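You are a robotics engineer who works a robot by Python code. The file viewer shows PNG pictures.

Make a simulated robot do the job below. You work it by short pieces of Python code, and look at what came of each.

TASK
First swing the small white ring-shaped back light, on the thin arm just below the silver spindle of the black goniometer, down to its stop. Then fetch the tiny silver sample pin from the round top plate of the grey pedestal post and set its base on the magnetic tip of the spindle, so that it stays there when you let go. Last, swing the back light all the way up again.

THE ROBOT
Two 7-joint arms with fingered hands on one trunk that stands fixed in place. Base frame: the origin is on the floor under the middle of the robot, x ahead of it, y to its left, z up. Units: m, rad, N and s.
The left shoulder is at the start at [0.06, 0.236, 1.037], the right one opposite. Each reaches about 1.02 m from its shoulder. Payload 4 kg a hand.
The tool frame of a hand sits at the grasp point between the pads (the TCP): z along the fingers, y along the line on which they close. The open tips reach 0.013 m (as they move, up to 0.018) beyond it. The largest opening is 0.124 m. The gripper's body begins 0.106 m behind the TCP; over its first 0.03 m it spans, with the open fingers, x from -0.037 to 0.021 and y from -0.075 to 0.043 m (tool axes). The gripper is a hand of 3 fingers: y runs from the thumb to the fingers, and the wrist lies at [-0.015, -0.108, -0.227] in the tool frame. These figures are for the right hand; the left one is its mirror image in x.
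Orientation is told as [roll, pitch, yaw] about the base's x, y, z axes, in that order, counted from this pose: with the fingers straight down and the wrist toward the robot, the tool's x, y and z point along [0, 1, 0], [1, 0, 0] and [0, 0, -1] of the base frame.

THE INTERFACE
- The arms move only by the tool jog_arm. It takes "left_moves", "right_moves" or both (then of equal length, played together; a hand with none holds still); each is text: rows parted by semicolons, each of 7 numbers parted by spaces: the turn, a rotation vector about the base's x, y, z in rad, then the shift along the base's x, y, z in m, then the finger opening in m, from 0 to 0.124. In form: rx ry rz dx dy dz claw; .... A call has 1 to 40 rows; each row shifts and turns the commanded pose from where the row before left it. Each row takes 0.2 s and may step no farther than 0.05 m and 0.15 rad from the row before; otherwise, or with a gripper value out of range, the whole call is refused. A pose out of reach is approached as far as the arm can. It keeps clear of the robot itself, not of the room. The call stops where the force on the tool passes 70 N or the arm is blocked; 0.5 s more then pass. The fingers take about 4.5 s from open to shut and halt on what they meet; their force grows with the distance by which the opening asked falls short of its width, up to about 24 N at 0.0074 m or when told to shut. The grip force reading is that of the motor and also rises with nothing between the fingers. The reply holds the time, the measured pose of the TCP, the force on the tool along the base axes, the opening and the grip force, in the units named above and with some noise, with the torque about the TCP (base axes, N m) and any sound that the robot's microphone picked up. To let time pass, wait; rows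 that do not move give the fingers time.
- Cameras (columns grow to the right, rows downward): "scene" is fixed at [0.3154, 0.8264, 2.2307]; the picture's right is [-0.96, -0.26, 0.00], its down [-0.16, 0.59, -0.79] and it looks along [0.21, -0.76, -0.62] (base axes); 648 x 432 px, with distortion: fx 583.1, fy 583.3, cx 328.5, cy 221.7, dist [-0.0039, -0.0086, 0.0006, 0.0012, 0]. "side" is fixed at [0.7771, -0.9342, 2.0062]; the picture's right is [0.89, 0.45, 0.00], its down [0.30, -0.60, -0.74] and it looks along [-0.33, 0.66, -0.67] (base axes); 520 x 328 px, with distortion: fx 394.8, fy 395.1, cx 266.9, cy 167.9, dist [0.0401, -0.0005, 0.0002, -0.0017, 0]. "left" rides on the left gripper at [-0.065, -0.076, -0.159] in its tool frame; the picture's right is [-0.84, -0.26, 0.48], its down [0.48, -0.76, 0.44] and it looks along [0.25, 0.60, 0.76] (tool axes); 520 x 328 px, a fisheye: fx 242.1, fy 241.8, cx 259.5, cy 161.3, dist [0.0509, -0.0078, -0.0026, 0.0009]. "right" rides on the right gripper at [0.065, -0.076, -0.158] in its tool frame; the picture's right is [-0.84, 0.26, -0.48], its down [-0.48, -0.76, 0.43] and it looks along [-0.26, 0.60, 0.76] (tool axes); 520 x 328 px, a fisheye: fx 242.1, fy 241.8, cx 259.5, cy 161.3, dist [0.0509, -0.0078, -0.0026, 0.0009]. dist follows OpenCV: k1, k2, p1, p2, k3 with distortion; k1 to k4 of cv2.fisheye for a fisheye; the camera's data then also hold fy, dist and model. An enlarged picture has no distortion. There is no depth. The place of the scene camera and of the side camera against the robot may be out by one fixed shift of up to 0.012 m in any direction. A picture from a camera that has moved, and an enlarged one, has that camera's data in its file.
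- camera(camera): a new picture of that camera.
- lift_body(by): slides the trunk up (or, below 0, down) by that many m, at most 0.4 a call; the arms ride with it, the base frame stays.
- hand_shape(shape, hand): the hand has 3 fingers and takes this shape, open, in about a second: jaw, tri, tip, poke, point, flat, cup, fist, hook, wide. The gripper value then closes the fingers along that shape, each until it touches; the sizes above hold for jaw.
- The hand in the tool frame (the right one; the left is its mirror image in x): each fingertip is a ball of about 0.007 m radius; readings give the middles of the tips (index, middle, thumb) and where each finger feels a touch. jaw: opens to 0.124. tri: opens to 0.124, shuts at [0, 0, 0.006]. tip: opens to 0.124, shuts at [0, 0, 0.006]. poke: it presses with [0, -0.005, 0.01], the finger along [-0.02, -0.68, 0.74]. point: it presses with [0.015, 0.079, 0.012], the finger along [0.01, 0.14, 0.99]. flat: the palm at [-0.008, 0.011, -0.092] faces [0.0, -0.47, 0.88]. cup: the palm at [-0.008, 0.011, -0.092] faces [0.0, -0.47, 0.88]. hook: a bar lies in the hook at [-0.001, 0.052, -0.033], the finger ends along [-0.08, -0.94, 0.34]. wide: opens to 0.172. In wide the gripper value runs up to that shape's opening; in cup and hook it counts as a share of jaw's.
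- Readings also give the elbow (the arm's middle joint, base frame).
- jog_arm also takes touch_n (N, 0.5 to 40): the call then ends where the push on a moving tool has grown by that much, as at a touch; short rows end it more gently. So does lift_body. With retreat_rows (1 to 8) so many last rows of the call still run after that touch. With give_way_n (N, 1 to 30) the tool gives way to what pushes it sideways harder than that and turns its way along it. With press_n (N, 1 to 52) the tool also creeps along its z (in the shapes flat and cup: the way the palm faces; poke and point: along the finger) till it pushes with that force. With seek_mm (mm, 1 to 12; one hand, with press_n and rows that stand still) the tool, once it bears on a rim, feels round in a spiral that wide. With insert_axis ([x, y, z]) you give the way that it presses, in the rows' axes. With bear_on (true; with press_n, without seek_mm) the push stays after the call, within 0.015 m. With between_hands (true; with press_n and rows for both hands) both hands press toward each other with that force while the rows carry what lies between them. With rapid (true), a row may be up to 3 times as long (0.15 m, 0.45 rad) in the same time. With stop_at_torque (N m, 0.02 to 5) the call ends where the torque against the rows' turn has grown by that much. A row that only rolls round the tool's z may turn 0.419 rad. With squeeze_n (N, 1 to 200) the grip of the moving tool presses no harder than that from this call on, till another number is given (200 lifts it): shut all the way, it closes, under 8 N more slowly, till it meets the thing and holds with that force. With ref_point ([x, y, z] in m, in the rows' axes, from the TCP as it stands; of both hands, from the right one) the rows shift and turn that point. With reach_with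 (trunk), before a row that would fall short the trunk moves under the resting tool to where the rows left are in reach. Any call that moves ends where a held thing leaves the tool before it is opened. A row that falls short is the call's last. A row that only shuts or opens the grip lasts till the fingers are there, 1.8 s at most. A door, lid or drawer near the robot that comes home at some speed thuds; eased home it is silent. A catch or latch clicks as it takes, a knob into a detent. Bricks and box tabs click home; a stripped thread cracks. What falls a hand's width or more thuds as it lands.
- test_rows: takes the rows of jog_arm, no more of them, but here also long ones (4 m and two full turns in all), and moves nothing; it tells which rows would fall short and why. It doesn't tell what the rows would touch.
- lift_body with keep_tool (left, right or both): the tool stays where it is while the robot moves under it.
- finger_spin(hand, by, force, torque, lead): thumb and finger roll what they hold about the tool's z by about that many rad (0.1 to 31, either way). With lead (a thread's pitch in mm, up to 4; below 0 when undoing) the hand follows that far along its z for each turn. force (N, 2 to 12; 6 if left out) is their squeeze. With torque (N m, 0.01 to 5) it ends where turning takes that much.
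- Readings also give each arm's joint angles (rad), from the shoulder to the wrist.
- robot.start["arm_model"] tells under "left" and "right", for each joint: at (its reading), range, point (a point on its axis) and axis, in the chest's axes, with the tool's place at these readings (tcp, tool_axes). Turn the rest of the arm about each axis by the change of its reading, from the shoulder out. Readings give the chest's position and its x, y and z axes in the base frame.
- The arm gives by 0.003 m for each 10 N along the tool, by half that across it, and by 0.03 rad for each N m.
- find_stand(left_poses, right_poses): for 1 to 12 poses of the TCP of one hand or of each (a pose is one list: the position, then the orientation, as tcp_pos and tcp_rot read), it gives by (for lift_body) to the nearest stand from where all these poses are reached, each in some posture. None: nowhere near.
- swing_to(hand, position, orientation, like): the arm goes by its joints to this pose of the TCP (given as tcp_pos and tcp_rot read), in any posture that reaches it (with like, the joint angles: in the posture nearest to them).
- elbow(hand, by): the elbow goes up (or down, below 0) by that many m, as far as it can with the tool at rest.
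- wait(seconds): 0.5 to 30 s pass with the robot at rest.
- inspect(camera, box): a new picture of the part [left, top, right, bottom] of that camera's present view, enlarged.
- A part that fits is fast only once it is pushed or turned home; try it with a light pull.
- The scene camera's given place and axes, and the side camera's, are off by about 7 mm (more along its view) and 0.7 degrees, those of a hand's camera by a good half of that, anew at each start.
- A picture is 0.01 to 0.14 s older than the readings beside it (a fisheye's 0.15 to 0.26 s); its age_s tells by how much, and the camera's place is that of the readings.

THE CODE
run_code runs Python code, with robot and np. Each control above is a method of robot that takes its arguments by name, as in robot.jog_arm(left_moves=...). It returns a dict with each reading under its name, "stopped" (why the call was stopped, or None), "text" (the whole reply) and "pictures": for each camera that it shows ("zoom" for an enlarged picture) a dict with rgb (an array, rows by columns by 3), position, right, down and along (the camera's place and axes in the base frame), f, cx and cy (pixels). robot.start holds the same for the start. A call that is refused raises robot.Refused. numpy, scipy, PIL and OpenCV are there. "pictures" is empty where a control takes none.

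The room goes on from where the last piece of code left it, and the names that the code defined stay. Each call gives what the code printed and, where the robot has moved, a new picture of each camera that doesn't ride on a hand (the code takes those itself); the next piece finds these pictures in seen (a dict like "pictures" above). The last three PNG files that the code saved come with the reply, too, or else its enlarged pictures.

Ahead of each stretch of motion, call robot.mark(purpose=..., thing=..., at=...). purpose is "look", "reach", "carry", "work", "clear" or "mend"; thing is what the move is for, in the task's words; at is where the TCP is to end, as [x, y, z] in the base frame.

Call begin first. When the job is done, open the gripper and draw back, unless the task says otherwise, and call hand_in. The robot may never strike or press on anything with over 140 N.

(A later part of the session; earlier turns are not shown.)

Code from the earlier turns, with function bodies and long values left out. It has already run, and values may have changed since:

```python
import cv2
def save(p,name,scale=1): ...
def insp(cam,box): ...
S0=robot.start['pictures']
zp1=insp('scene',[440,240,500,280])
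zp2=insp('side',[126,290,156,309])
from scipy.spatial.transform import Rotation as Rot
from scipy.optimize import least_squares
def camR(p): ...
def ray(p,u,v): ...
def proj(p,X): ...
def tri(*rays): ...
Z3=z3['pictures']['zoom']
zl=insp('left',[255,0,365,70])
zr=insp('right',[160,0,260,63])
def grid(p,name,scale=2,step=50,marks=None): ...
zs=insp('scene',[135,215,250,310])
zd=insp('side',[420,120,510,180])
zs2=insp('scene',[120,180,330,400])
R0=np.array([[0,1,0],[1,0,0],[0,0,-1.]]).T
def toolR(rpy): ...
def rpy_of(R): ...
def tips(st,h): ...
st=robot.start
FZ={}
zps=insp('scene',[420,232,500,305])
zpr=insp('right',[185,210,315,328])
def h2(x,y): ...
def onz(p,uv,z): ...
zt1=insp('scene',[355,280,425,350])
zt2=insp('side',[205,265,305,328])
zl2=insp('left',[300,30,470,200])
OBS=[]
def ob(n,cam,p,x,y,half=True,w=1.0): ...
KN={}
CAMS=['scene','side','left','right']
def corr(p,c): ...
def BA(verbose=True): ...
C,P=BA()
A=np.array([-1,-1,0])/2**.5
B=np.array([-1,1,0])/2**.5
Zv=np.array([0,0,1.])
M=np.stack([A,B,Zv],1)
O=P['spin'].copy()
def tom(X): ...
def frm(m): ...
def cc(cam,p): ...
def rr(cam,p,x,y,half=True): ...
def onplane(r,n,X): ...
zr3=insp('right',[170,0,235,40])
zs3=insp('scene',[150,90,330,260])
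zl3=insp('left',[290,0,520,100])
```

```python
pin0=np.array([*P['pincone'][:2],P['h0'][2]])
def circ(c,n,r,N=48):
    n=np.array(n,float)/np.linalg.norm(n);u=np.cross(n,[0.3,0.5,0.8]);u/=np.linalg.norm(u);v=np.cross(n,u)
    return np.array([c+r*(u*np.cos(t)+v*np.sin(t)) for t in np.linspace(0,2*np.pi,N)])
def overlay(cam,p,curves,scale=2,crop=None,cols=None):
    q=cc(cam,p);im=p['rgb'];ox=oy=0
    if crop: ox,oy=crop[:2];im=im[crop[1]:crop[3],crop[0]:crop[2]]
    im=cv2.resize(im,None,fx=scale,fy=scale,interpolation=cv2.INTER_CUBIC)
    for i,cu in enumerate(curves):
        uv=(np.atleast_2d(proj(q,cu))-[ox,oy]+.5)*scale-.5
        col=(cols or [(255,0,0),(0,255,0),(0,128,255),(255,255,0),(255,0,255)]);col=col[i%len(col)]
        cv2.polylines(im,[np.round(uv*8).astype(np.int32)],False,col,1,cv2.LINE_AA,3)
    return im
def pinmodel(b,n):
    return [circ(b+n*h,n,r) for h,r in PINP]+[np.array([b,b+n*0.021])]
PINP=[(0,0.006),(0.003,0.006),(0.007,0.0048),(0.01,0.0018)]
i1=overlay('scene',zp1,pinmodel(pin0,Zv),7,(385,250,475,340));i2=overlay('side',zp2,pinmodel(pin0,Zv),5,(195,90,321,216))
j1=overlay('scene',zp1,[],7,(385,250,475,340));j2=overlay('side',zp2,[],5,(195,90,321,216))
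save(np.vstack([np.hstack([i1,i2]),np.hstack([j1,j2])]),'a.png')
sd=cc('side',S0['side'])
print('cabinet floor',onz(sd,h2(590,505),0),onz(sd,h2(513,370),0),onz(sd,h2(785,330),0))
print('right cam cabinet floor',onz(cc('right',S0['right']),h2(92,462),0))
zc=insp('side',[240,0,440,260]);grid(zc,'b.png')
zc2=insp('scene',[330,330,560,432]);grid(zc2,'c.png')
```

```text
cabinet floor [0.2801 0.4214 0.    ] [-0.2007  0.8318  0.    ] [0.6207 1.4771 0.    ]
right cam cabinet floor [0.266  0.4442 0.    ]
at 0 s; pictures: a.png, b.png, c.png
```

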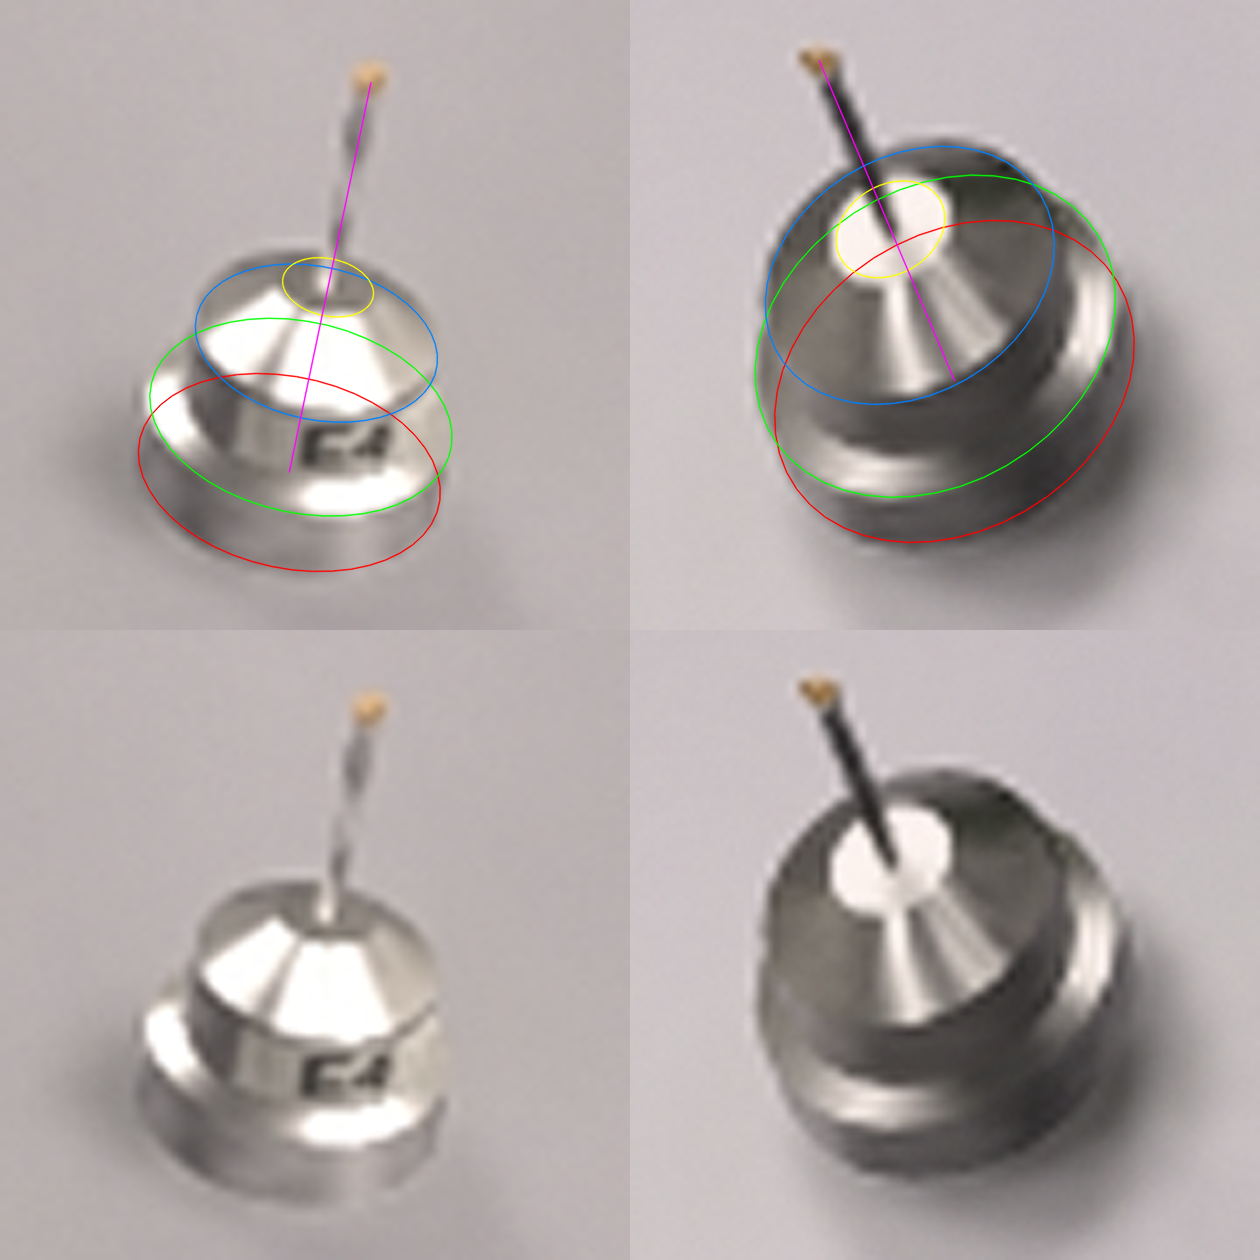

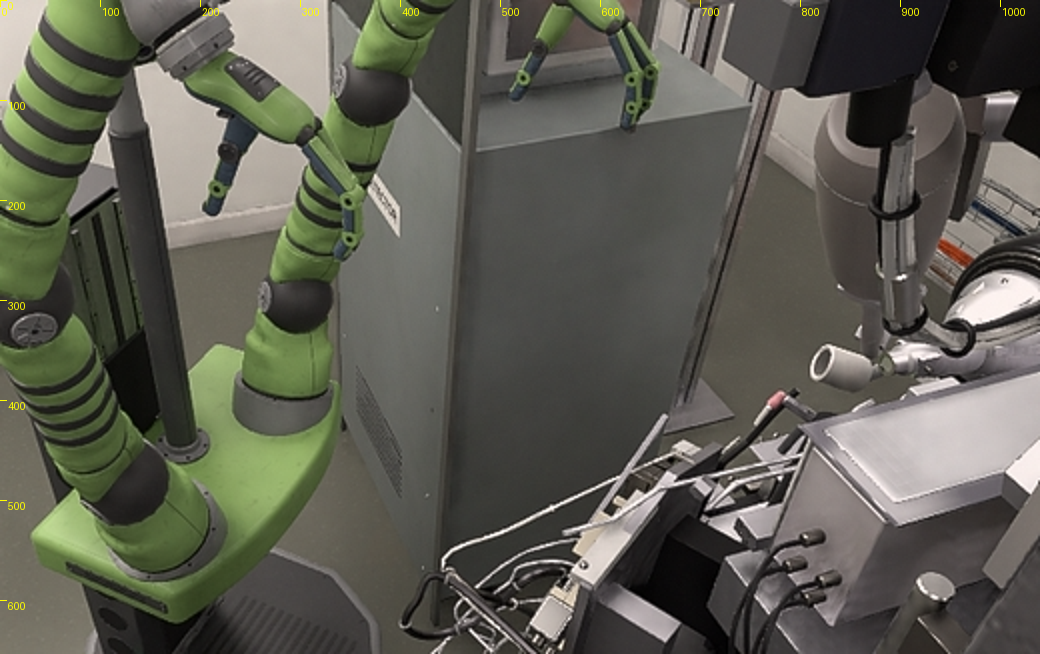

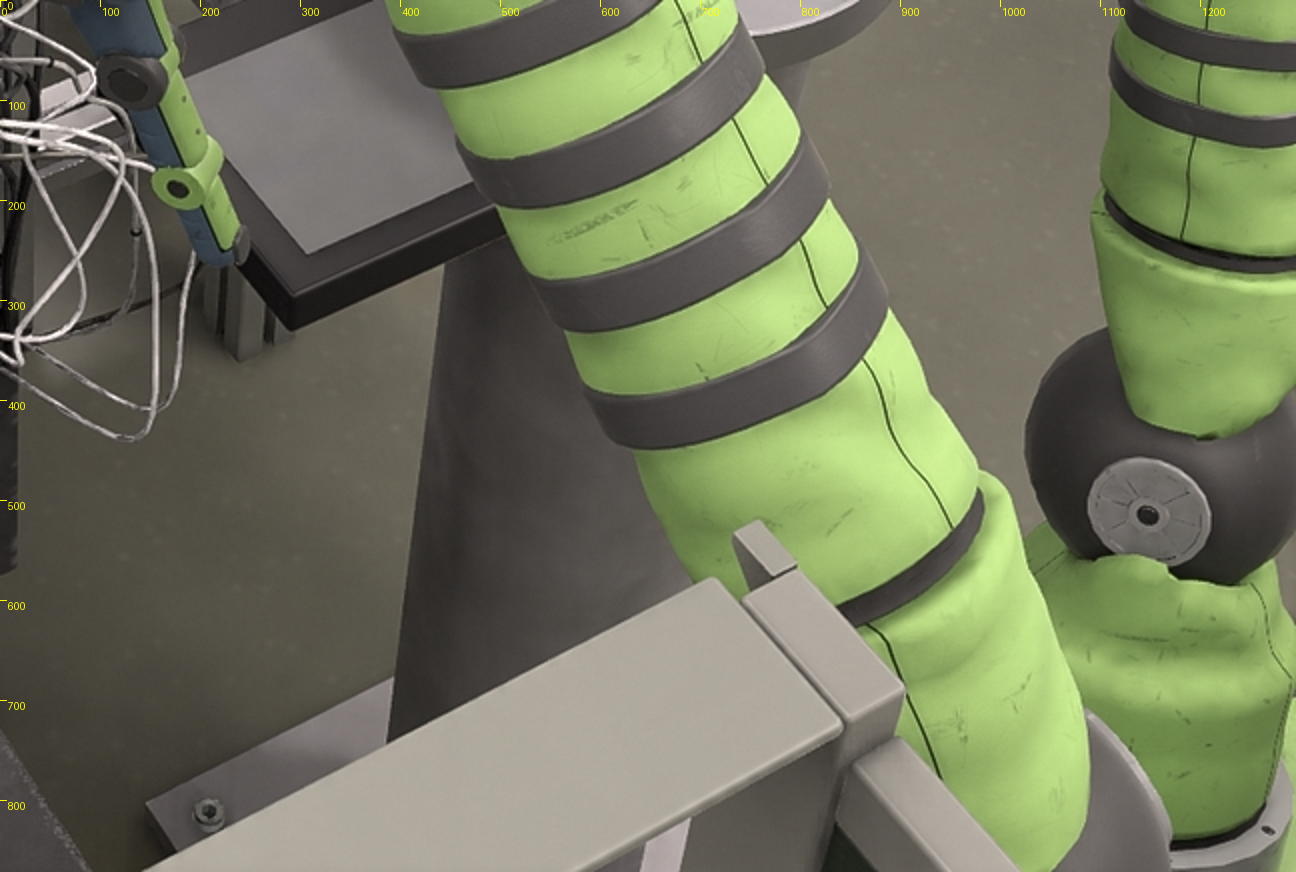

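```python
def unit(v): v=np.array(v,float);return v/np.linalg.norm(v)
ax=M@unit([1,0.2,0.25]);L0=P['light']
cur=[circ(L0,ax,0.0175),circ(L0-ax*0.033,ax,0.0195),circ(O,A,0.0095),circ(O,A,0.0062),np.array([P['rodbase'],L0-ax*0.04])]
save(np.vstack([np.hstack([overlay('scene',zs,cur,2,(130,120,430,420)),overlay('side',zd,cur,2,(100,20,400,320))]),
 np.hstack([overlay('left',zl,cur,2,(80,90,380,390)),overlay('right',zr,cur,2,(80,20,380,320))])]),'a.png')
AM=robot.start['arm_model']
def fk(h,q,chest=None):
    m=AM[h];R=np.eye(3);t=np.zeros(3);pts=[]
    for i in range(7):
        p=np.array(m['point'][i]);a=unit(m['axis'][i]);pts.append(R@p+t)
        Ri=Rot.from_rotvec(a*(q[i]-m['at'][i])).as_matrix()
        t=R@(p-Ri@p)+t;R=R@Ri
    ch=np.array(chest if chest is not None else st['chest position'])
    return R@np.array(m['tcp'])+t+ch,R@np.array(m['tool_axes']).T,np.array(pts)+ch
def ik(h,pos,R,q0,chest=None,w=0.01):
    lo,hi=np.array(AM[h]['range']).T;q0=np.clip(q0,lo+1e-3,hi-1e-3)
    def f(q):
        p,Rq,_=fk(h,q,chest);return np.r_[(p-pos)*3,Rot.from_matrix(Rq@R.T).as_rotvec(),w*(q-q0)]
    s=least_squares(f,q0,bounds=(lo,hi));return s.x,np.linalg.norm(s.fun[:6])
def mkR(z,y):
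    z=unit(z);y=unit(np.array(y)-z*(z@np.array(y)));return np.stack([np.cross(y,z),y,z],1)
def rows_of(p0,R0_,poses):
    out=[]
    for p,R,g in poses:
        rv=Rot.from_matrix(R@R0_.T).as_rotvec();d=p-p0
        out.append(' '.join('%.5f'%v for v in [*rv,*d,g]));p0,R0_=p,R
    return '; '.join(out)
cup=L0-ax*0.018;print('cup',cup,tom(cup))
def RL(pitch,yaw=0):
    f=-B*np.cos(yaw)-A*np.sin(yaw)
    return mkR(f*np.cos(pitch)-Zv*np.sin(pitch),Zv)
pL=np.array(st['left_tcp_pos']);RL0=toolR(st['left_tcp_rot'])
for pit in (20,30,45):
  for yw in (0,20):
    R=RL(np.radians(pit),np.radians(yw));q,e=ik('left',cup,R,np.array(st['left_joint angles']))
    print(pit,yw,q,round(e,4),fk('left',q)[2][[3,5]].ravel(),robot.test_rows(left_moves=rows_of(pL,RL0,[(cup,R,0.06)]))['text'])
def RM(roll,tilt=0):
    y=-B*np.cos(roll)-Zv*np.sin(roll)
    R=mkR(-A,y);return R@Rot.from_rotvec([tilt,0,0]).as_matrix()
pR=np.array(st['right_tcp_pos']);RR0=toolR(st['right_tcp_rot'])
for ro in (0,20,40,60):
    R=RM(np.radians(ro));q,e=ik('right',O+A*0.013,R,np.array(st['right_joint angles']))
    print(ro,q,round(e,4),fk('right',q)[2][[3,5]].ravel(),robot.test_rows(right_moves=rows_of(pR,RR0,[(O+A*0.013,R,0.06)]))['text'])
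for yw in (-90,-60,-45,-20,0):
    R=toolR([0,0,np.radians(yw)]);q,e=ik('right',pin0+Zv*0.013,R,np.array(st['right_joint angles']))
    print(yw,q,round(e,4),fk('right',q)[2][[3,5]].ravel(),robot.test_rows(right_moves=rows_of(pR,RR0,[(pin0+Zv*0.013,R,0.06)]))['text'])
```

```text
cup [0.8498 0.0056 1.3471] [-0.0115  0.062  -0.052 ]
20 0 [ 0.3896  1.1176  1.5684  1.1593 -0.9999  0.134  -0.3929] 0.0006 [0.4068 0.3881 1.1667 0.6838 0.1928 1.3236] every row is in reach
left fingertips at the last pose, as now bent (base frame): [[0.863, -0.019, 1.411], [0.875, -0.007, 1.411], [0.834, 0.022, 1.282]]
20 20 [-0.3664  0.5481 -0.0394  1.3662 -0.3501 -0.5098  0.0335] 0.0006 [0.2862 0.2649 1.3659 0.6299 0.1249 1.3237] every row is in reach
left fingertips at the last pose, as now bent (base frame): [[0.871, -0.013, 1.411], [0.878, 0.002, 1.411], [0.829, 0.015, 1.282]]
30 0 [ 0.3088  0.9724  1.3816  1.0444 -0.7477  0.2835 -0.4608] 0.0005 [0.3898 0.3702 1.22   0.6836 0.193  1.3674] every row is in reach
left fingertips at the last pose, as now bent (base frame): [[0.871, -0.027, 1.405], [0.883, -0.015, 1.405], [0.826, 0.029, 1.287]]
30 20 [-0.4148  0.5414 -0.0813  1.2664 -0.4773 -0.2344  0.1887] 0.0006 [0.2805 0.2575 1.3703 0.6296 0.1251 1.3675] every row is in reach
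left fingertips at the last pose, as now bent (base frame): [[0.881, -0.017, 1.405], [0.888, -0.002, 1.405], [0.819, 0.02, 1.287]]
45 0 [ 0.0345  0.8427  0.9285  0.7259 -0.3663  0.6089 -0.5704] 0.0005 [0.3744 0.3004 1.2765 0.6934 0.1833 1.4314] every row is in reach
left fingertips at the last pose, as now bent (base frame): [[0.88, -0.036, 1.393], [0.892, -0.024, 1.393], [0.815, 0.04, 1.297]]
45 20 [-0.2132  0.6214  0.3551  1.0075 -0.7119  0.2895  0.201 ] 0.0004 [0.3136 0.2741 1.3444 0.642  0.1191 1.4314] every row is in reach
left fingertips at the last pose, as now bent (base frame): [[0.893, -0.023, 1.393], [0.9, -0.008, 1.393], [0.806, 0.026, 1.297]]
0 [ 0.2957  1.0488  1.5924  1.1865 -2.4052  0.8508  2.4744] 0.0008 [ 0.4019 -0.3633  1.2029  0.6399 -0.1399  1.3844] every row is in reach
right fingertips at the last pose, as now bent (base frame): [[0.927, -0.099, 1.407], [0.927, -0.099, 1.39], [0.827, -0.004, 1.399]]
20 [ 0.1481  0.764   1.0782  1.0661 -1.7542  0.7162  2.6597] 0.001 [ 0.3515 -0.338   1.2922  0.6409 -0.1408  1.4221] every row is in reach
right fingertips at the last pose, as now bent (base frame): [[0.926, -0.098, 1.383], [0.922, -0.094, 1.367], [0.83, -0.007, 1.422]]
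40 [-0.0693  0.6805  0.6494  0.8834 -1.0327  0.7205  2.5087] 0.0008 [ 0.3332 -0.2952  1.3238  0.651  -0.1509  1.457 ] every row is in reach
right fingertips at the last pose, as now bent (base frame): [[0.919, -0.092, 1.361], [0.911, -0.084, 1.348], [0.838, -0.015, 1.443]]
60 [-0.1135  0.789   0.7372  0.6029 -0.8304  0.9933  2.4898] 0.0006 [ 0.3588 -0.2682  1.3019  0.6688 -0.1687  1.4849] every row is in reach
right fingertips at the last pose, as now bent (base frame): [[0.907, -0.08, 1.343], [0.897, -0.07, 1.335], [0.851, -0.028, 1.459]]
-90 [ 0.8589 -0.4848  0.0487  2.3268 -0.9857  0.7416  1.3326] 0.0005 [-0.036  -0.2547  1.4242  0.2156 -0.4864  1.274 ] every row is in reach
right fingertips at the last pose, as now bent (base frame): [[0.237, -0.661, 1.042], [0.22, -0.661, 1.042], [0.229, -0.523, 1.045]]
-60 [ 0.6637 -0.5548 -0.2235  2.3342 -0.764   0.5136  0.5849] 0.0005 [-0.0837 -0.2629  1.4084  0.1639 -0.5083  1.274 ] every row is in reach
right fingertips at the last pose, as now bent (base frame): [[0.27, -0.648, 1.042], [0.255, -0.657, 1.042], [0.194, -0.533, 1.045]]
-45 [ 0.3776 -0.6145 -0.4525  2.304  -0.7132  0.5558  0.2659] 0.0004 [-0.1316 -0.3     1.3811  0.144  -0.5284  1.274 ] every row is in reach
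right fingertips at the last pose, as now bent (base frame): [[0.283, -0.636, 1.042], [0.271, -0.648, 1.042], [0.18, -0.544, 1.045]]
-20 [-0.2206 -0.8813 -0.7362  2.2133 -0.8711  0.8813 -0.0062] 0.0004 [-0.2144 -0.4139  1.2651  0.1243 -0.5712  1.274 ] every row is in reach
right fingertips at the last pose, as now bent (base frame): [[0.296, -0.609, 1.042], [0.29, -0.624, 1.042], [0.164, -0.569, 1.045]]
0 [-0.5666 -1.111  -0.7619  2.1172 -0.937   1.2131 -0.2205] 0.0003 [-0.2142 -0.5001  1.1555  0.123  -0.6089  1.274 ] every row is in reach
right fingertips at the last pose, as now bent (base frame): [[0.298, -0.584, 1.042], [0.298, -0.601, 1.042], [0.16, -0.593, 1.045]]
at 0 s; pictures: scene, side, a.png
```

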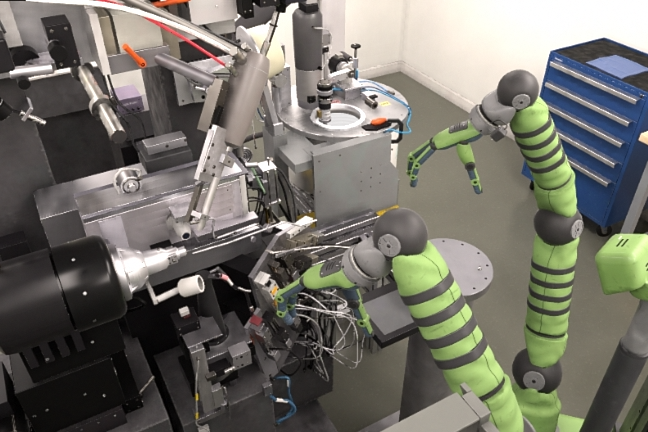

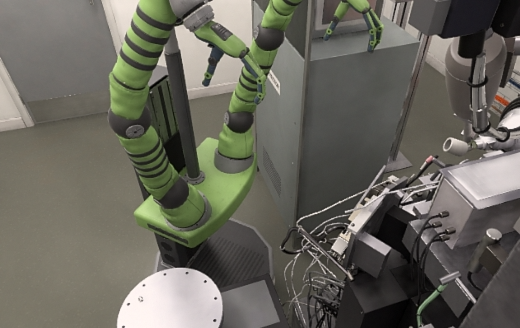

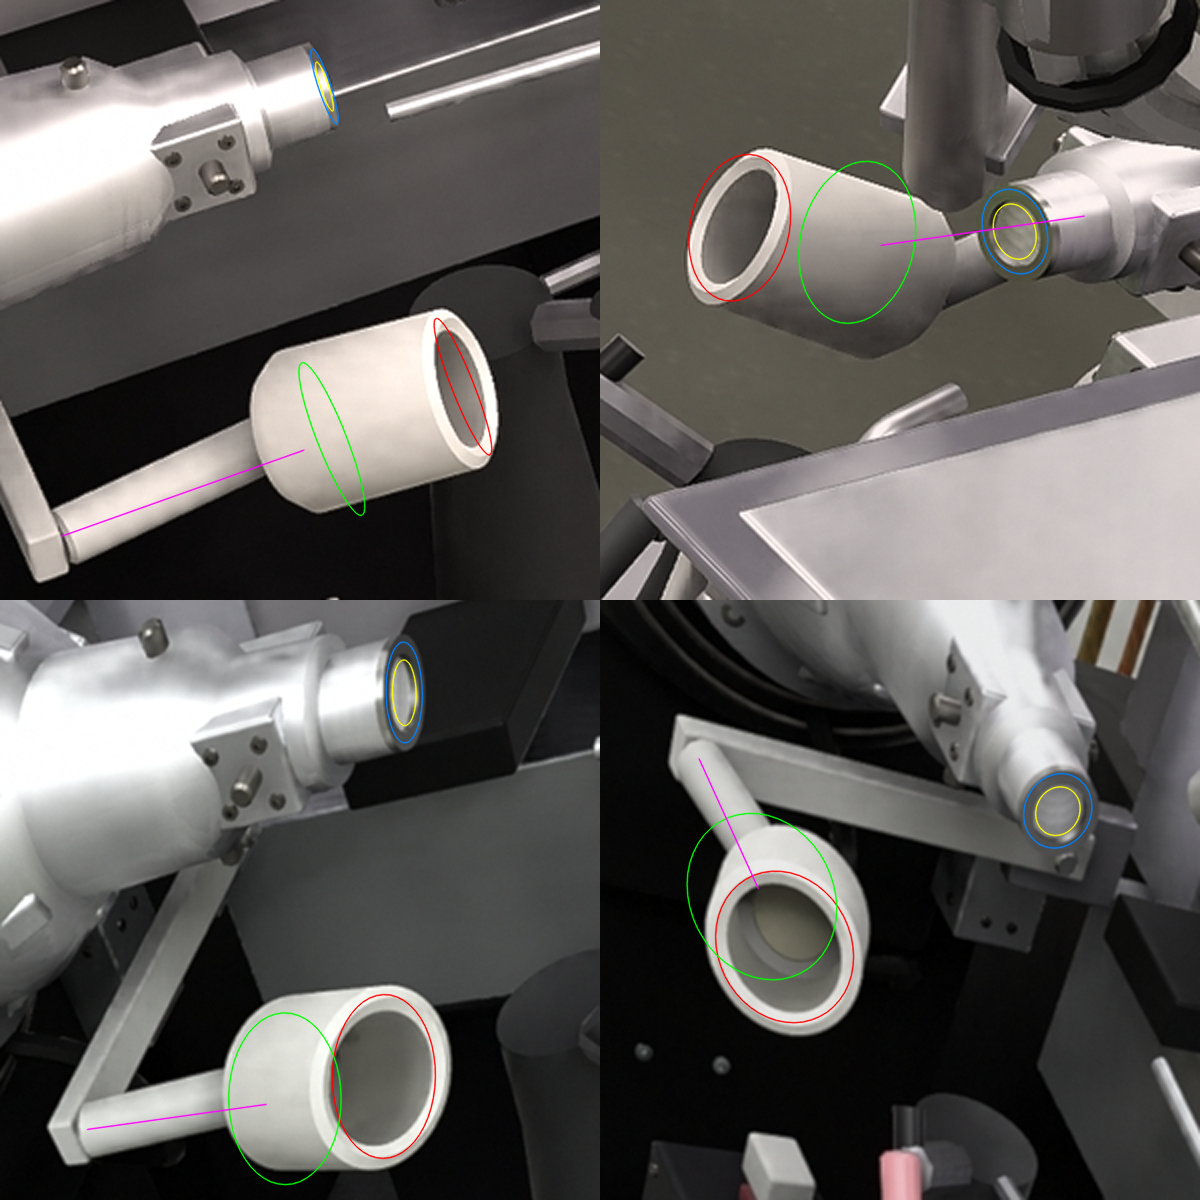

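```python
from scipy.ndimage import map_coordinates,gaussian_filter
from scipy.optimize import minimize
def fitcirc(data,c0,n0,r0):
    def f(x):
        n=unit(M@np.array([1,x[3],x[4]]));r=[]
        for cam,p,pts in data:
            uv=proj(cc(cam,p),circ(x[:3],n,x[5],1500))
            for q in pts: r.append(np.min(np.linalg.norm(uv-np.array(h2(*q)),axis=1)))
        return np.array(r)
    s=least_squares(f,np.r_[c0,n0,r0],x_scale=[.001]*3+[.05,.05,.001],diff_step=1e-5);return s.x,s.fun
x,f=fitcirc([('scene',zs,[(706,571),(736,687),(695,600),(745,655),(727,590),(708,657)]),
 ('side',zd,[(362,209),(376,235),(315,324),(300,300),(320,240),(355,295)]),
 ('left',zl,[(551,590),(593,645),(533,726),(488,670),(505,615),(578,700)]),
 ('right',zr,[(337,324),(403,400),(352,455),(287,378),(385,347),(303,428)])],L0,[0.4,0.5],0.0145)
print(tom(x[:3]),x[3:],np.round(f,1))
L0=x[:3];ax=unit(M@np.array([1,x[3],x[4]]))
cur=[circ(L0-ax*.002,ax,0.0195),circ(L0-ax*0.038,ax,0.0195),circ(O,A,0.0108),circ(O,A,0.007),circ(L0-ax*0.02,ax,0.0195)]
save(np.vstack([np.hstack([overlay('scene',zs,cur,2,(130,120,430,420)),overlay('side',zd,cur,2,(100,20,400,320))]),
 np.hstack([overlay('left',zl,cur,2,(80,90,380,390)),overlay('right',zr,cur,2,(80,20,380,320))])]),'a.png')
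def look(cam,X,w,p=None):
    p=p or robot.camera(camera=cam)['pictures'][cam]
    c=proj(cc(cam,p),X);H,W=p['rgb'].shape[:2];hh=w if cam in('left','right') else w*0.64
    return insp(cam,[max(0,c[0]-w),max(0,c[1]-hh),min(W,c[0]+w),min(H,c[1]+hh)])
sp1=look('side',O,14);sp2=look('scene',O,16);sp3=look('left',O,14);sp4=look('right',O,14)
save(np.vstack([np.hstack([sp3['rgb'],sp4['rgb']]),np.hstack([sp1['rgb'],sp2['rgb'][50:377,64:584]])]),'b.png')
```

```text
[ 0.0052  0.0656 -0.0481] [0.4857 0.3225 0.0145] [0.7 0.3 0.1 1.  1.4 0.4 0.2 0.4 0.4 1.  0.2 1.8 0.1 0.4 0.5 1.1 0.7 0.3 1.  1.1 1.4 1.1 1.6 1. ]
at 0 s; pictures: a.png, b.png
```

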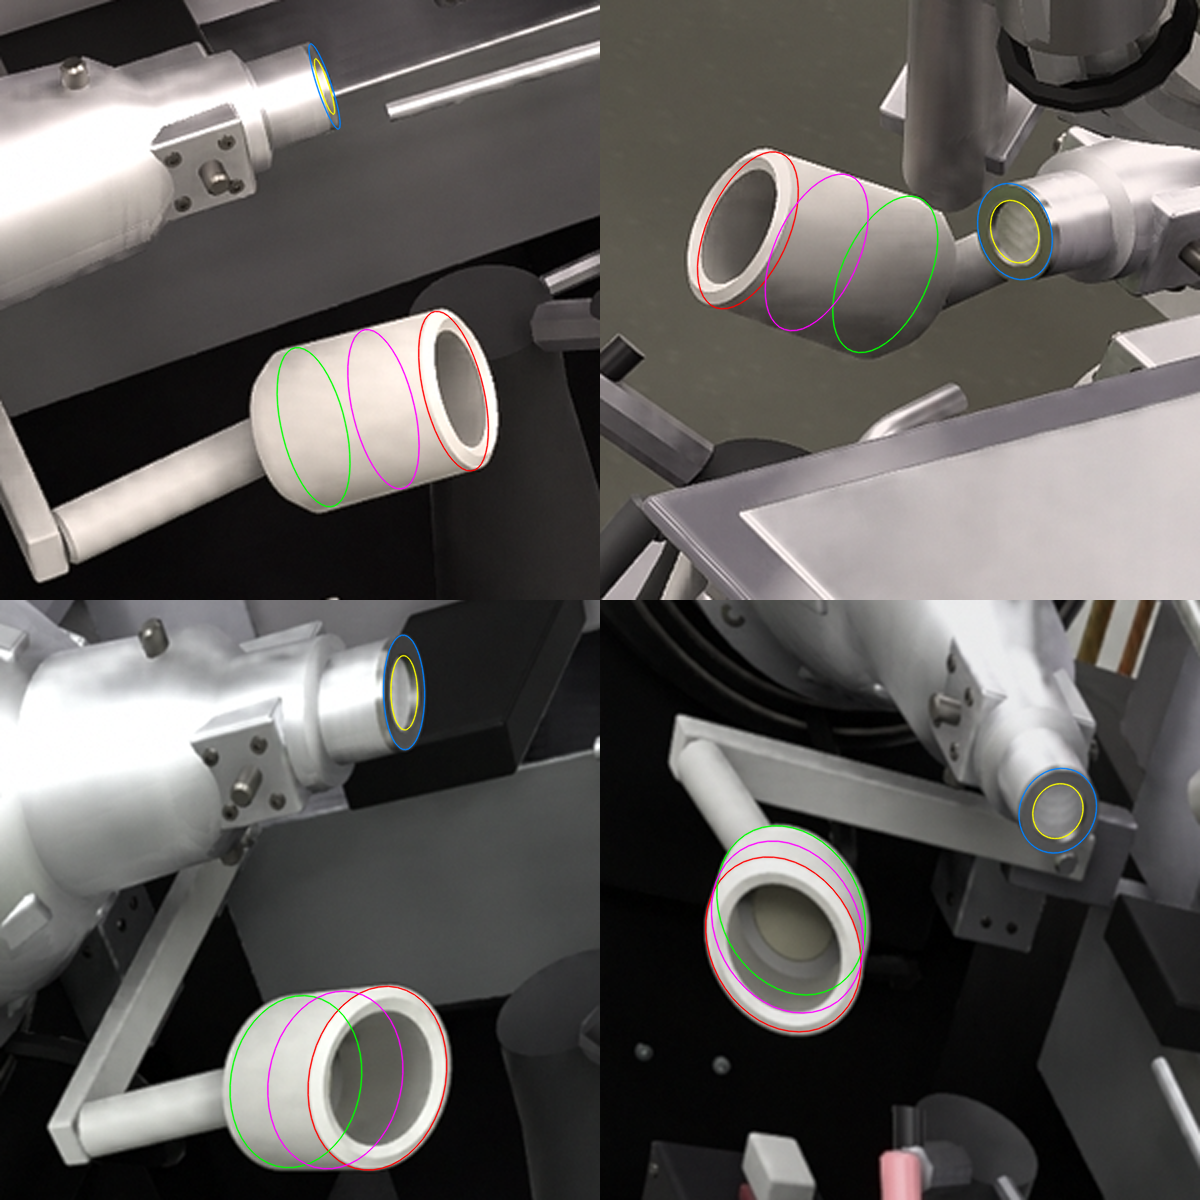

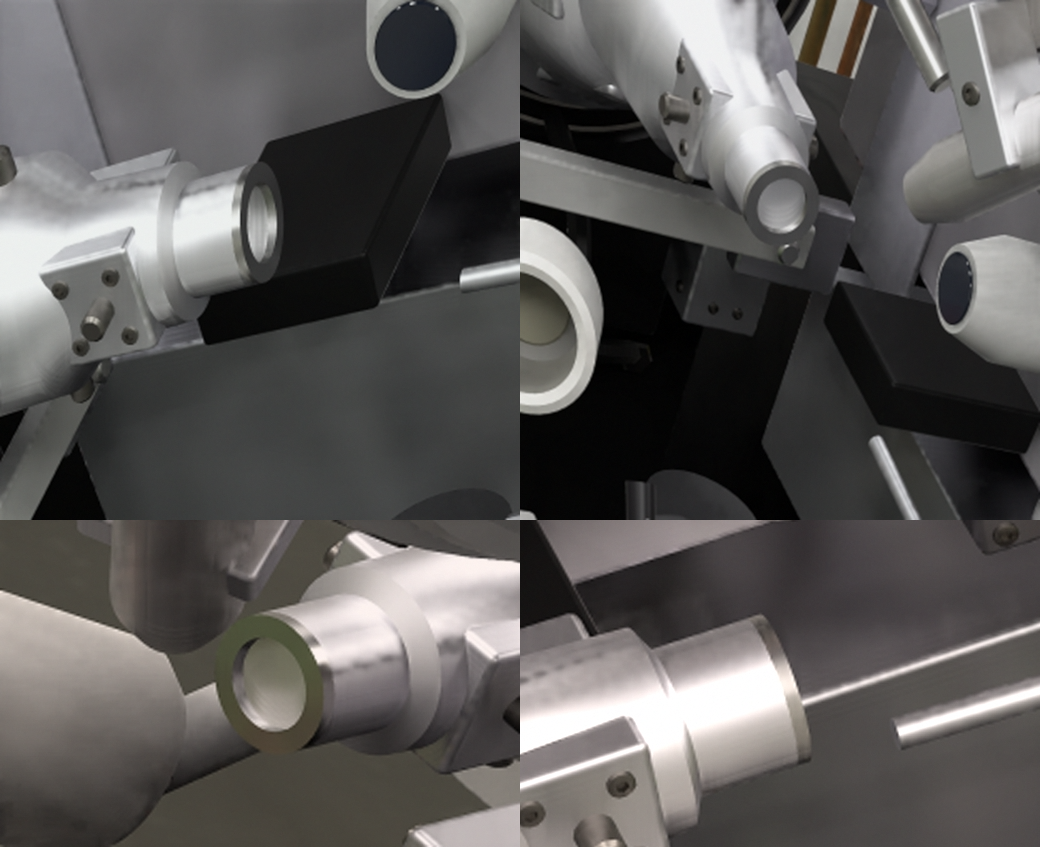

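```python
for nm,rs in [('red block',[rr('scene',zs2,771,553),rr('left',zl2,382,543)]),
 ('grey cube',[rr('scene',zs2,727,641),rr('left',zl2,306,601)]),
 ('column top',[rr('scene',zs2,514,684),rr('left',zl2,53,565)]),
 ('plate by red',[rr('scene',zs2,777,508),rr('left',zl2,446,490)]),
 ('plate by red2',[rr('scene',zs2,724,582),rr('left',zl2,334,551)]),
 ('cable white end',[rr('scene',zs2,749,439),rr('left',zl2,382,402)]),
 ('blackbox corner',[rr('scene',zs2,547,557),rr('left',zl2,131,455)]),
 ('flange screw',[rr('scene',zs,70,632),rr('left',zl,5,518)]),
 ]:
    X,e=tri(*rs);print(nm,X,tom(X),e)
cup=L0-ax*0.02
piv=frm([tom(cup)[0],-0.061,-0.0615])
def RLg(p,yaw):
    z=(-B*np.cos(p)-Zv*np.sin(p))*np.cos(yaw)-A*np.sin(yaw)
    y=np.cross(ax,z);y*=np.sign(y[2]);return mkR(z,y)
Rg=RLg(np.radians(45),np.radians(12));pg=cup-0.004*Rg[:,2]
print(M.T@Rg)
q=np.array(st['left_joint angles'])
for th in (0,15,25,35,45):
    Rr=Rot.from_rotvec(A*np.radians(th)).as_matrix()
    p=piv+Rr@(pg-piv);R=Rr@Rg
    q,e=ik('left',p,R,q)
    print(th,'tcp',tom(p),'cam',tom(p+R@[-.065,-.076,-.159]),'wrist',tom(p+R@[.015,-.108,-.227]),'thumb',tom(p+R@[0,-.04,.005]),'fing',tom(p+R@[0,.04,.005]),q,fk('left',q)[2][3])
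```

```text
red block [ 0.7509 -0.0849  1.1786] [ 0.1224  0.0679 -0.2205] [0.0006 0.0006]
grey cube [ 0.7705 -0.0488  1.1338] [ 0.083   0.0796 -0.2653] [0.0013 0.0013]
column top [0.8467 0.066  1.1966] [-0.052   0.1069 -0.2025] [0.0008 0.0008]
plate by red [ 0.765  -0.1284  1.1721] [ 0.1432  0.0272 -0.227 ] [0.0001 0.0001]
plate by red2 [ 0.7788 -0.0726  1.1565] [ 0.094   0.0569 -0.2426] [0.0011 0.0011]
cable white end [ 0.7627 -0.0956  1.263 ] [ 0.1216  0.052  -0.1361] [0.0003 0.0003]
blackbox corner [ 0.8538 -0.0004  1.2328] [-0.0101  0.0549 -0.1663] [0.0006 0.0006]
flange screw [0.9429 0.0876 1.4049] [-0.1353  0.0542  0.0058] [0.0003 0.0003]
[[-0.9694  0.1302 -0.2079]
 [ 0.0516 -0.7204 -0.6917]
 [ 0.2398  0.6812 -0.6917]]
0 tcp [-0.0113  0.06   -0.0509] cam [ 0.0749  0.2214 -0.0082] wrist [0.0073 0.2956 0.0362] thumb [-0.0175  0.0854 -0.0816] fing [-0.0071  0.0277 -0.0271] [ 0.0308  0.7847  0.897   0.8495 -0.5496  0.4976 -0.5735] [0.3601 0.3054 1.2927]
15 tcp [-0.0113  0.0586 -0.0825] cam [ 0.0749  0.2255 -0.0831] wrist [ 0.0073  0.3087 -0.0595] thumb [-0.0175  0.0752 -0.1188] fing [-0.0071  0.0336 -0.0512] [ 0.2834  0.8121  1.0802  1.2141 -0.5764  0.0294 -0.6105] [0.36   0.3722 1.2642]
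25 tcp [-0.0113  0.0532 -0.103 ] cam [ 0.0749  0.2174 -0.1326] wrist [ 0.0073  0.3035 -0.1237] thumb [-0.0175  0.0632 -0.1415] fing [-0.0071  0.034  -0.0678] [ 0.3828  0.9366  1.2058  1.3283 -0.6948 -0.1992 -0.6395] [0.3797 0.3953 1.2176]
35 tcp [-0.0113  0.0442 -0.1222] cam [ 0.0749  0.2009 -0.1798] wrist [ 0.0073  0.2871 -0.186 ] thumb [-0.0175  0.0474 -0.1619] fing [-0.0071  0.0314 -0.0842] [ 0.4228  1.0985  1.2926  1.3652 -0.904  -0.3792 -0.6079] [0.4041 0.3998 1.1596]
45 tcp [-0.0113  0.0321 -0.1395] cam [ 0.0749  0.1763 -0.2235] wrist [ 0.0073  0.2602 -0.2446] thumb [-0.0175  0.0283 -0.1792] fing [-0.0071  0.0261 -0.0999] [ 0.405   1.2334  1.2987  1.3282 -1.1391 -0.5652 -0.4967] [0.4242 0.3843 1.1125]
at 0 s; pictures: none, as the robot has not moved
```

```python
from scipy.interpolate import CubicSpline
from scipy.spatial.transform import RotationSpline,Slerp
CMD={'left':[pL.copy(),R0.copy(),0.124],'right':[pR.copy(),R0.copy(),0.124]}
LAST={}
def path(h,wps,n,ease=True,ts=None):
    p0,Ra,g0=CMD[h];ps=np.array([p0]+[w[0] for w in wps]);Rs=Rot.from_matrix([Ra]+[w[1] for w in wps]);gs=[g0]+[w[2] for w in wps]
    if ts is None:
        d=np.linalg.norm(np.diff(ps,axis=0),axis=1)+0.1*(Rs[1:]*Rs[:-1].inv()).magnitude()+1e-6;ts=np.r_[0,np.cumsum(d)]/d.sum()
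    s=np.arange(1,n+1)/n
    if ease: s=0.5-0.5*np.cos(np.pi*s)
    s=np.clip(s,0,ts[-1])
    cs=CubicSpline(ts,ps,bc_type='natural');sl=Slerp(ts,Rs)
    return [(cs(x),sl(x).as_matrix(),float(np.interp(x,ts,gs))) for x in s]
def show(r,h):
    print('t',r['t'],'stopped',r['stopped']);p=np.array(r[h+'_tcp_pos'])
    print(' pos',p,'m',tom(p),'rot',r[h+'_tcp_rot'],'cmd',CMD[h][0],rpy_of(CMD[h][1]))
    for k in r:
        if (k.startswith(h) and 'tcp' not in k) or not(k.startswith('left') or k.startswith('right') or k in('text','pictures','t','stopped','chest axes')): print(' ',k,r[k])
def go(h,poses,**kw):
    global LAST
    r=robot.jog_arm(**{h+'_moves':rows_of(CMD[h][0],CMD[h][1],poses)},**kw);LAST=r
    CMD[h]=[np.array(poses[-1][0]),np.array(poses[-1][1]),poses[-1][2]]
    show(r,h)
    if r['stopped'] or 'give_way_n' in kw or 'press_n' in kw:
        CMD[h][0]=np.array(r[h+'_tcp_pos']);CMD[h][1]=toolR(r[h+'_tcp_rot'])
    return r
Rg=RLg(np.radians(42),np.radians(25));pg=cup-0.004*Rg[:,2]
print(M.T@Rg)
pre=pg-0.06*Rg[:,2]
ps=path('left',[(pre,Rg,0.062)],16)
print(robot.test_rows(left_moves=rows_of(*CMD['left'][:2],ps))['text'])
robot.mark(purpose='reach',thing='back light',at=pg.tolist())
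r=go('left',ps)
pl=robot.camera(camera='left')['pictures']['left'];save(pl,'a.png',2)
zl4=look('left',cup+0.02*Zv,60,pl);save(overlay('left',zl4,cur),'b.png')
```

```text
[[-0.8989  0.1158 -0.4226]
 [ 0.226  -0.7038 -0.6735]
 [ 0.3754  0.7009 -0.6064]]
every row is in reach
left fingertips at the last pose, as now bent (base frame): [[0.832, -0.033, 1.427], [0.84, -0.019, 1.434], [0.776, 0.054, 1.335]]
t 4.3 stopped None
 pos [0.8029 0.0146 1.3843] m [ 0.0153  0.1015 -0.0148] rot [0.553, -0.779, -0.94] cmd [0.8039 0.014  1.3843] [ 0.5543 -0.7767 -0.9485]
  left_contact_force [-0.3, 0.2, 0.3]
  left_moment [-0.01, 0.0, 0.0]
  left_finger_gap 0.0638
  left_grip_force 0.0
  left_shape jaw
  left_fingertips [[-0.0079, 0.0383, 0.005], [0.0089, 0.038, 0.0046], [-0.0001, -0.0382, 0.0063]]
  left_joint angles [-0.197, 0.468, 0.374, 1.194, -0.609, 0.182, -0.239]
  left_elbow [0.2662, 0.3006, 1.3732]
  left joints allow a turn about the tool's z of [0.873, 0.0]
  trunk travel left (down, up) [-0.4, 0.19]
  chest position [0.0027, -0.0009, 1.0367]
at 4 s; pictures: scene, side, a.png, b.png
```

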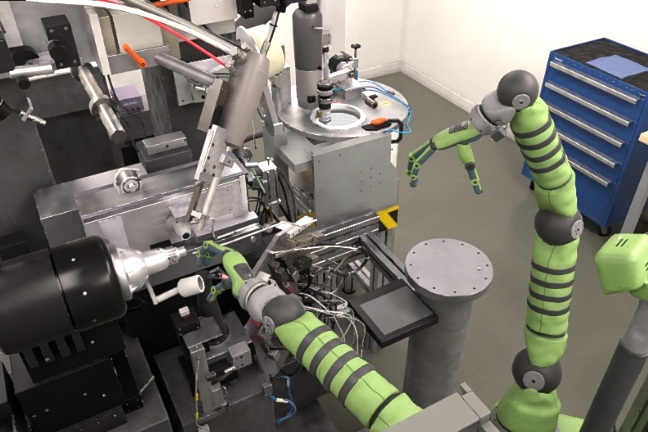

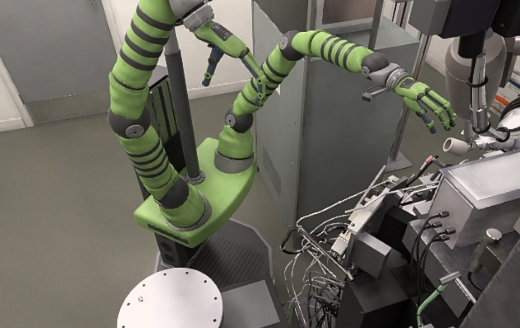

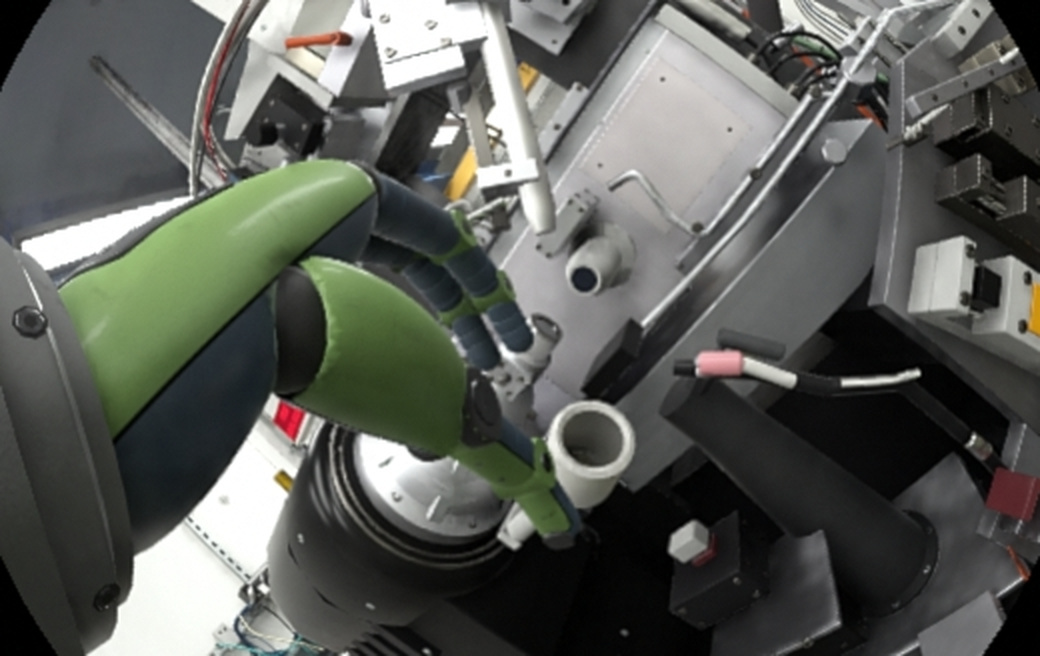

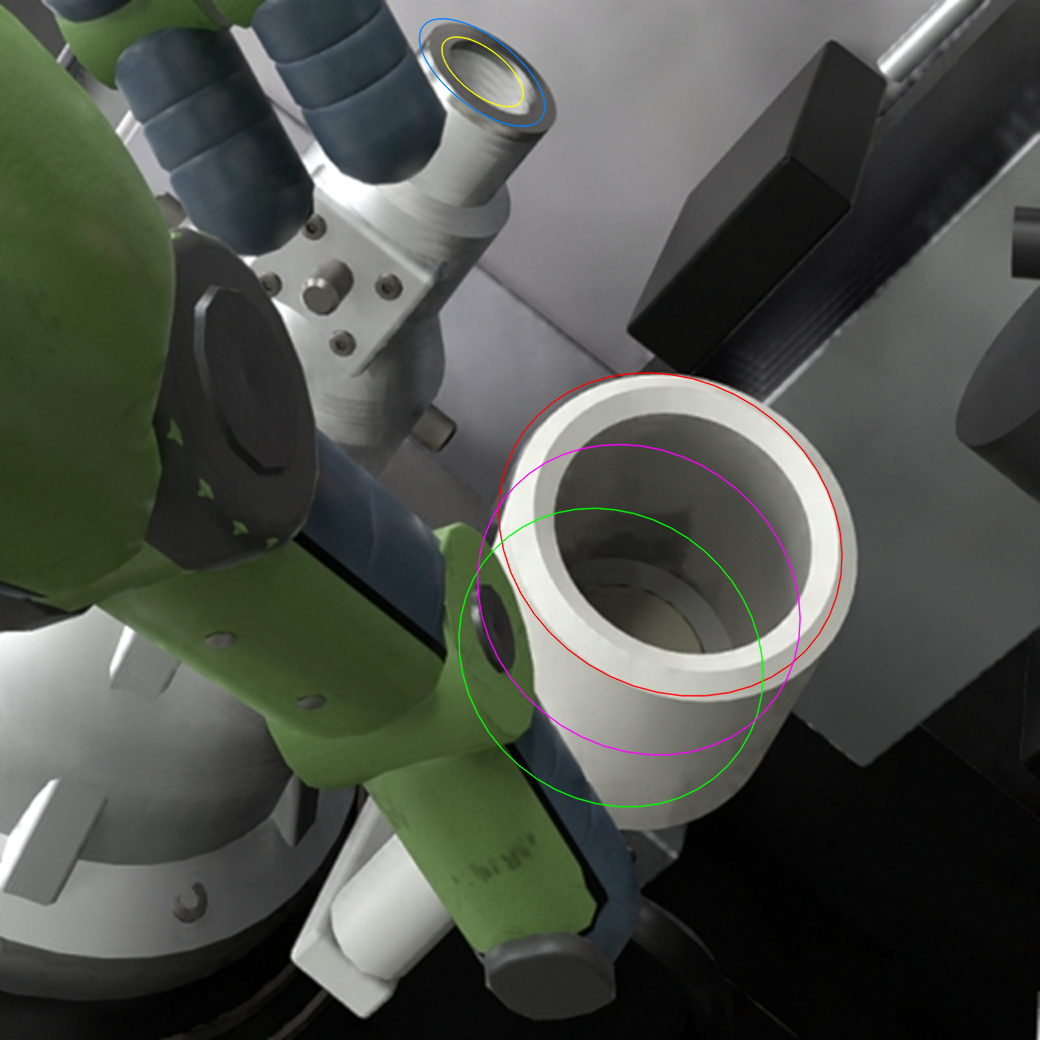

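```python
zl5=look('left',frm([0.05,-0.02,0.02]),62,pl);grid(zl5,'c.png')
zps2=insp('scene',[398,232,500,305])
stL1=r
ps=path('left',[(pg,Rg,0.056)],7)
r=go('left',ps)
r=go('left',[(pg,Rg,0.0)],squeeze_n=10)
pl=robot.camera(camera='left')['pictures']['left'];save(pl,'a.png',2)
save(insp('scene',[135,215,260,330]),'b.png',2)
```

```text
t 6.3 stopped None
 pos [0.8484 0.0053 1.3489] m [-0.0103  0.0627 -0.0502] rot [0.551, -0.777, -0.941] cmd [0.8504 0.0034 1.3479] [ 0.5543 -0.7767 -0.9485]
  left_contact_force [-2.6, 3.0, -0.5]
  left_moment [0.01, 0.01, -0.04]
  left_finger_gap 0.0578
  left_grip_force 0.1
  left_shape jaw
  left_fingertips [[-0.0078, 0.0361, 0.0048], [0.0092, 0.0356, 0.0044], [-0.0002, -0.0373, 0.0072]]
  left_touch [None, None, [-0.0052, -0.0158, -0.0152]]
  left_joint angles [-0.176, 0.597, 0.396, 1.091, -0.618, 0.161, -0.288]
  left_elbow [0.3043, 0.2843, 1.3475]
  left joints allow a turn about the tool's z of [0.698, 0.0]
  trunk travel left (down, up) [-0.4, 0.19]
  chest position [0.0026, -0.0007, 1.0366]
t 8.2 stopped None
 pos [0.8486 0.0052 1.3492] m [-0.0104  0.0625 -0.0499] rot [0.554, -0.78, -0.947] cmd [0.8504 0.0034 1.3479] [ 0.5543 -0.7767 -0.9485]
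  left_contact_force [-2.5, 4.2, 0.3]
  left_mean force [-2.1, 2.6, -0.03]
  left_moment [-0.04, -0.13, -0.11]
  left_finger_gap 0.0463
  left_grip_force 10.2
  left_shape jaw
  left_fingertips [[-0.0074, 0.0244, 0.0054], [0.0092, 0.0234, 0.0052], [0.0007, -0.0347, 0.0076]]
  left_touch [[-0.0064, 0.02, 0.0038], [0.0073, 0.0188, 0.006], [-0.0042, -0.0164, -0.0149]]
  left_joint angles [-0.168, 0.599, 0.408, 1.093, -0.618, 0.159, -0.297]
  left_elbow [0.3076, 0.2846, 1.3472]
  left joints allow a turn about the tool's z of [0.698, 0.0]
  trunk travel left (down, up) [-0.4, 0.19]
  chest position [0.0027, -0.0006, 1.0366]
at 8 s; pictures: scene, side, c.png, a.png, b.png
```

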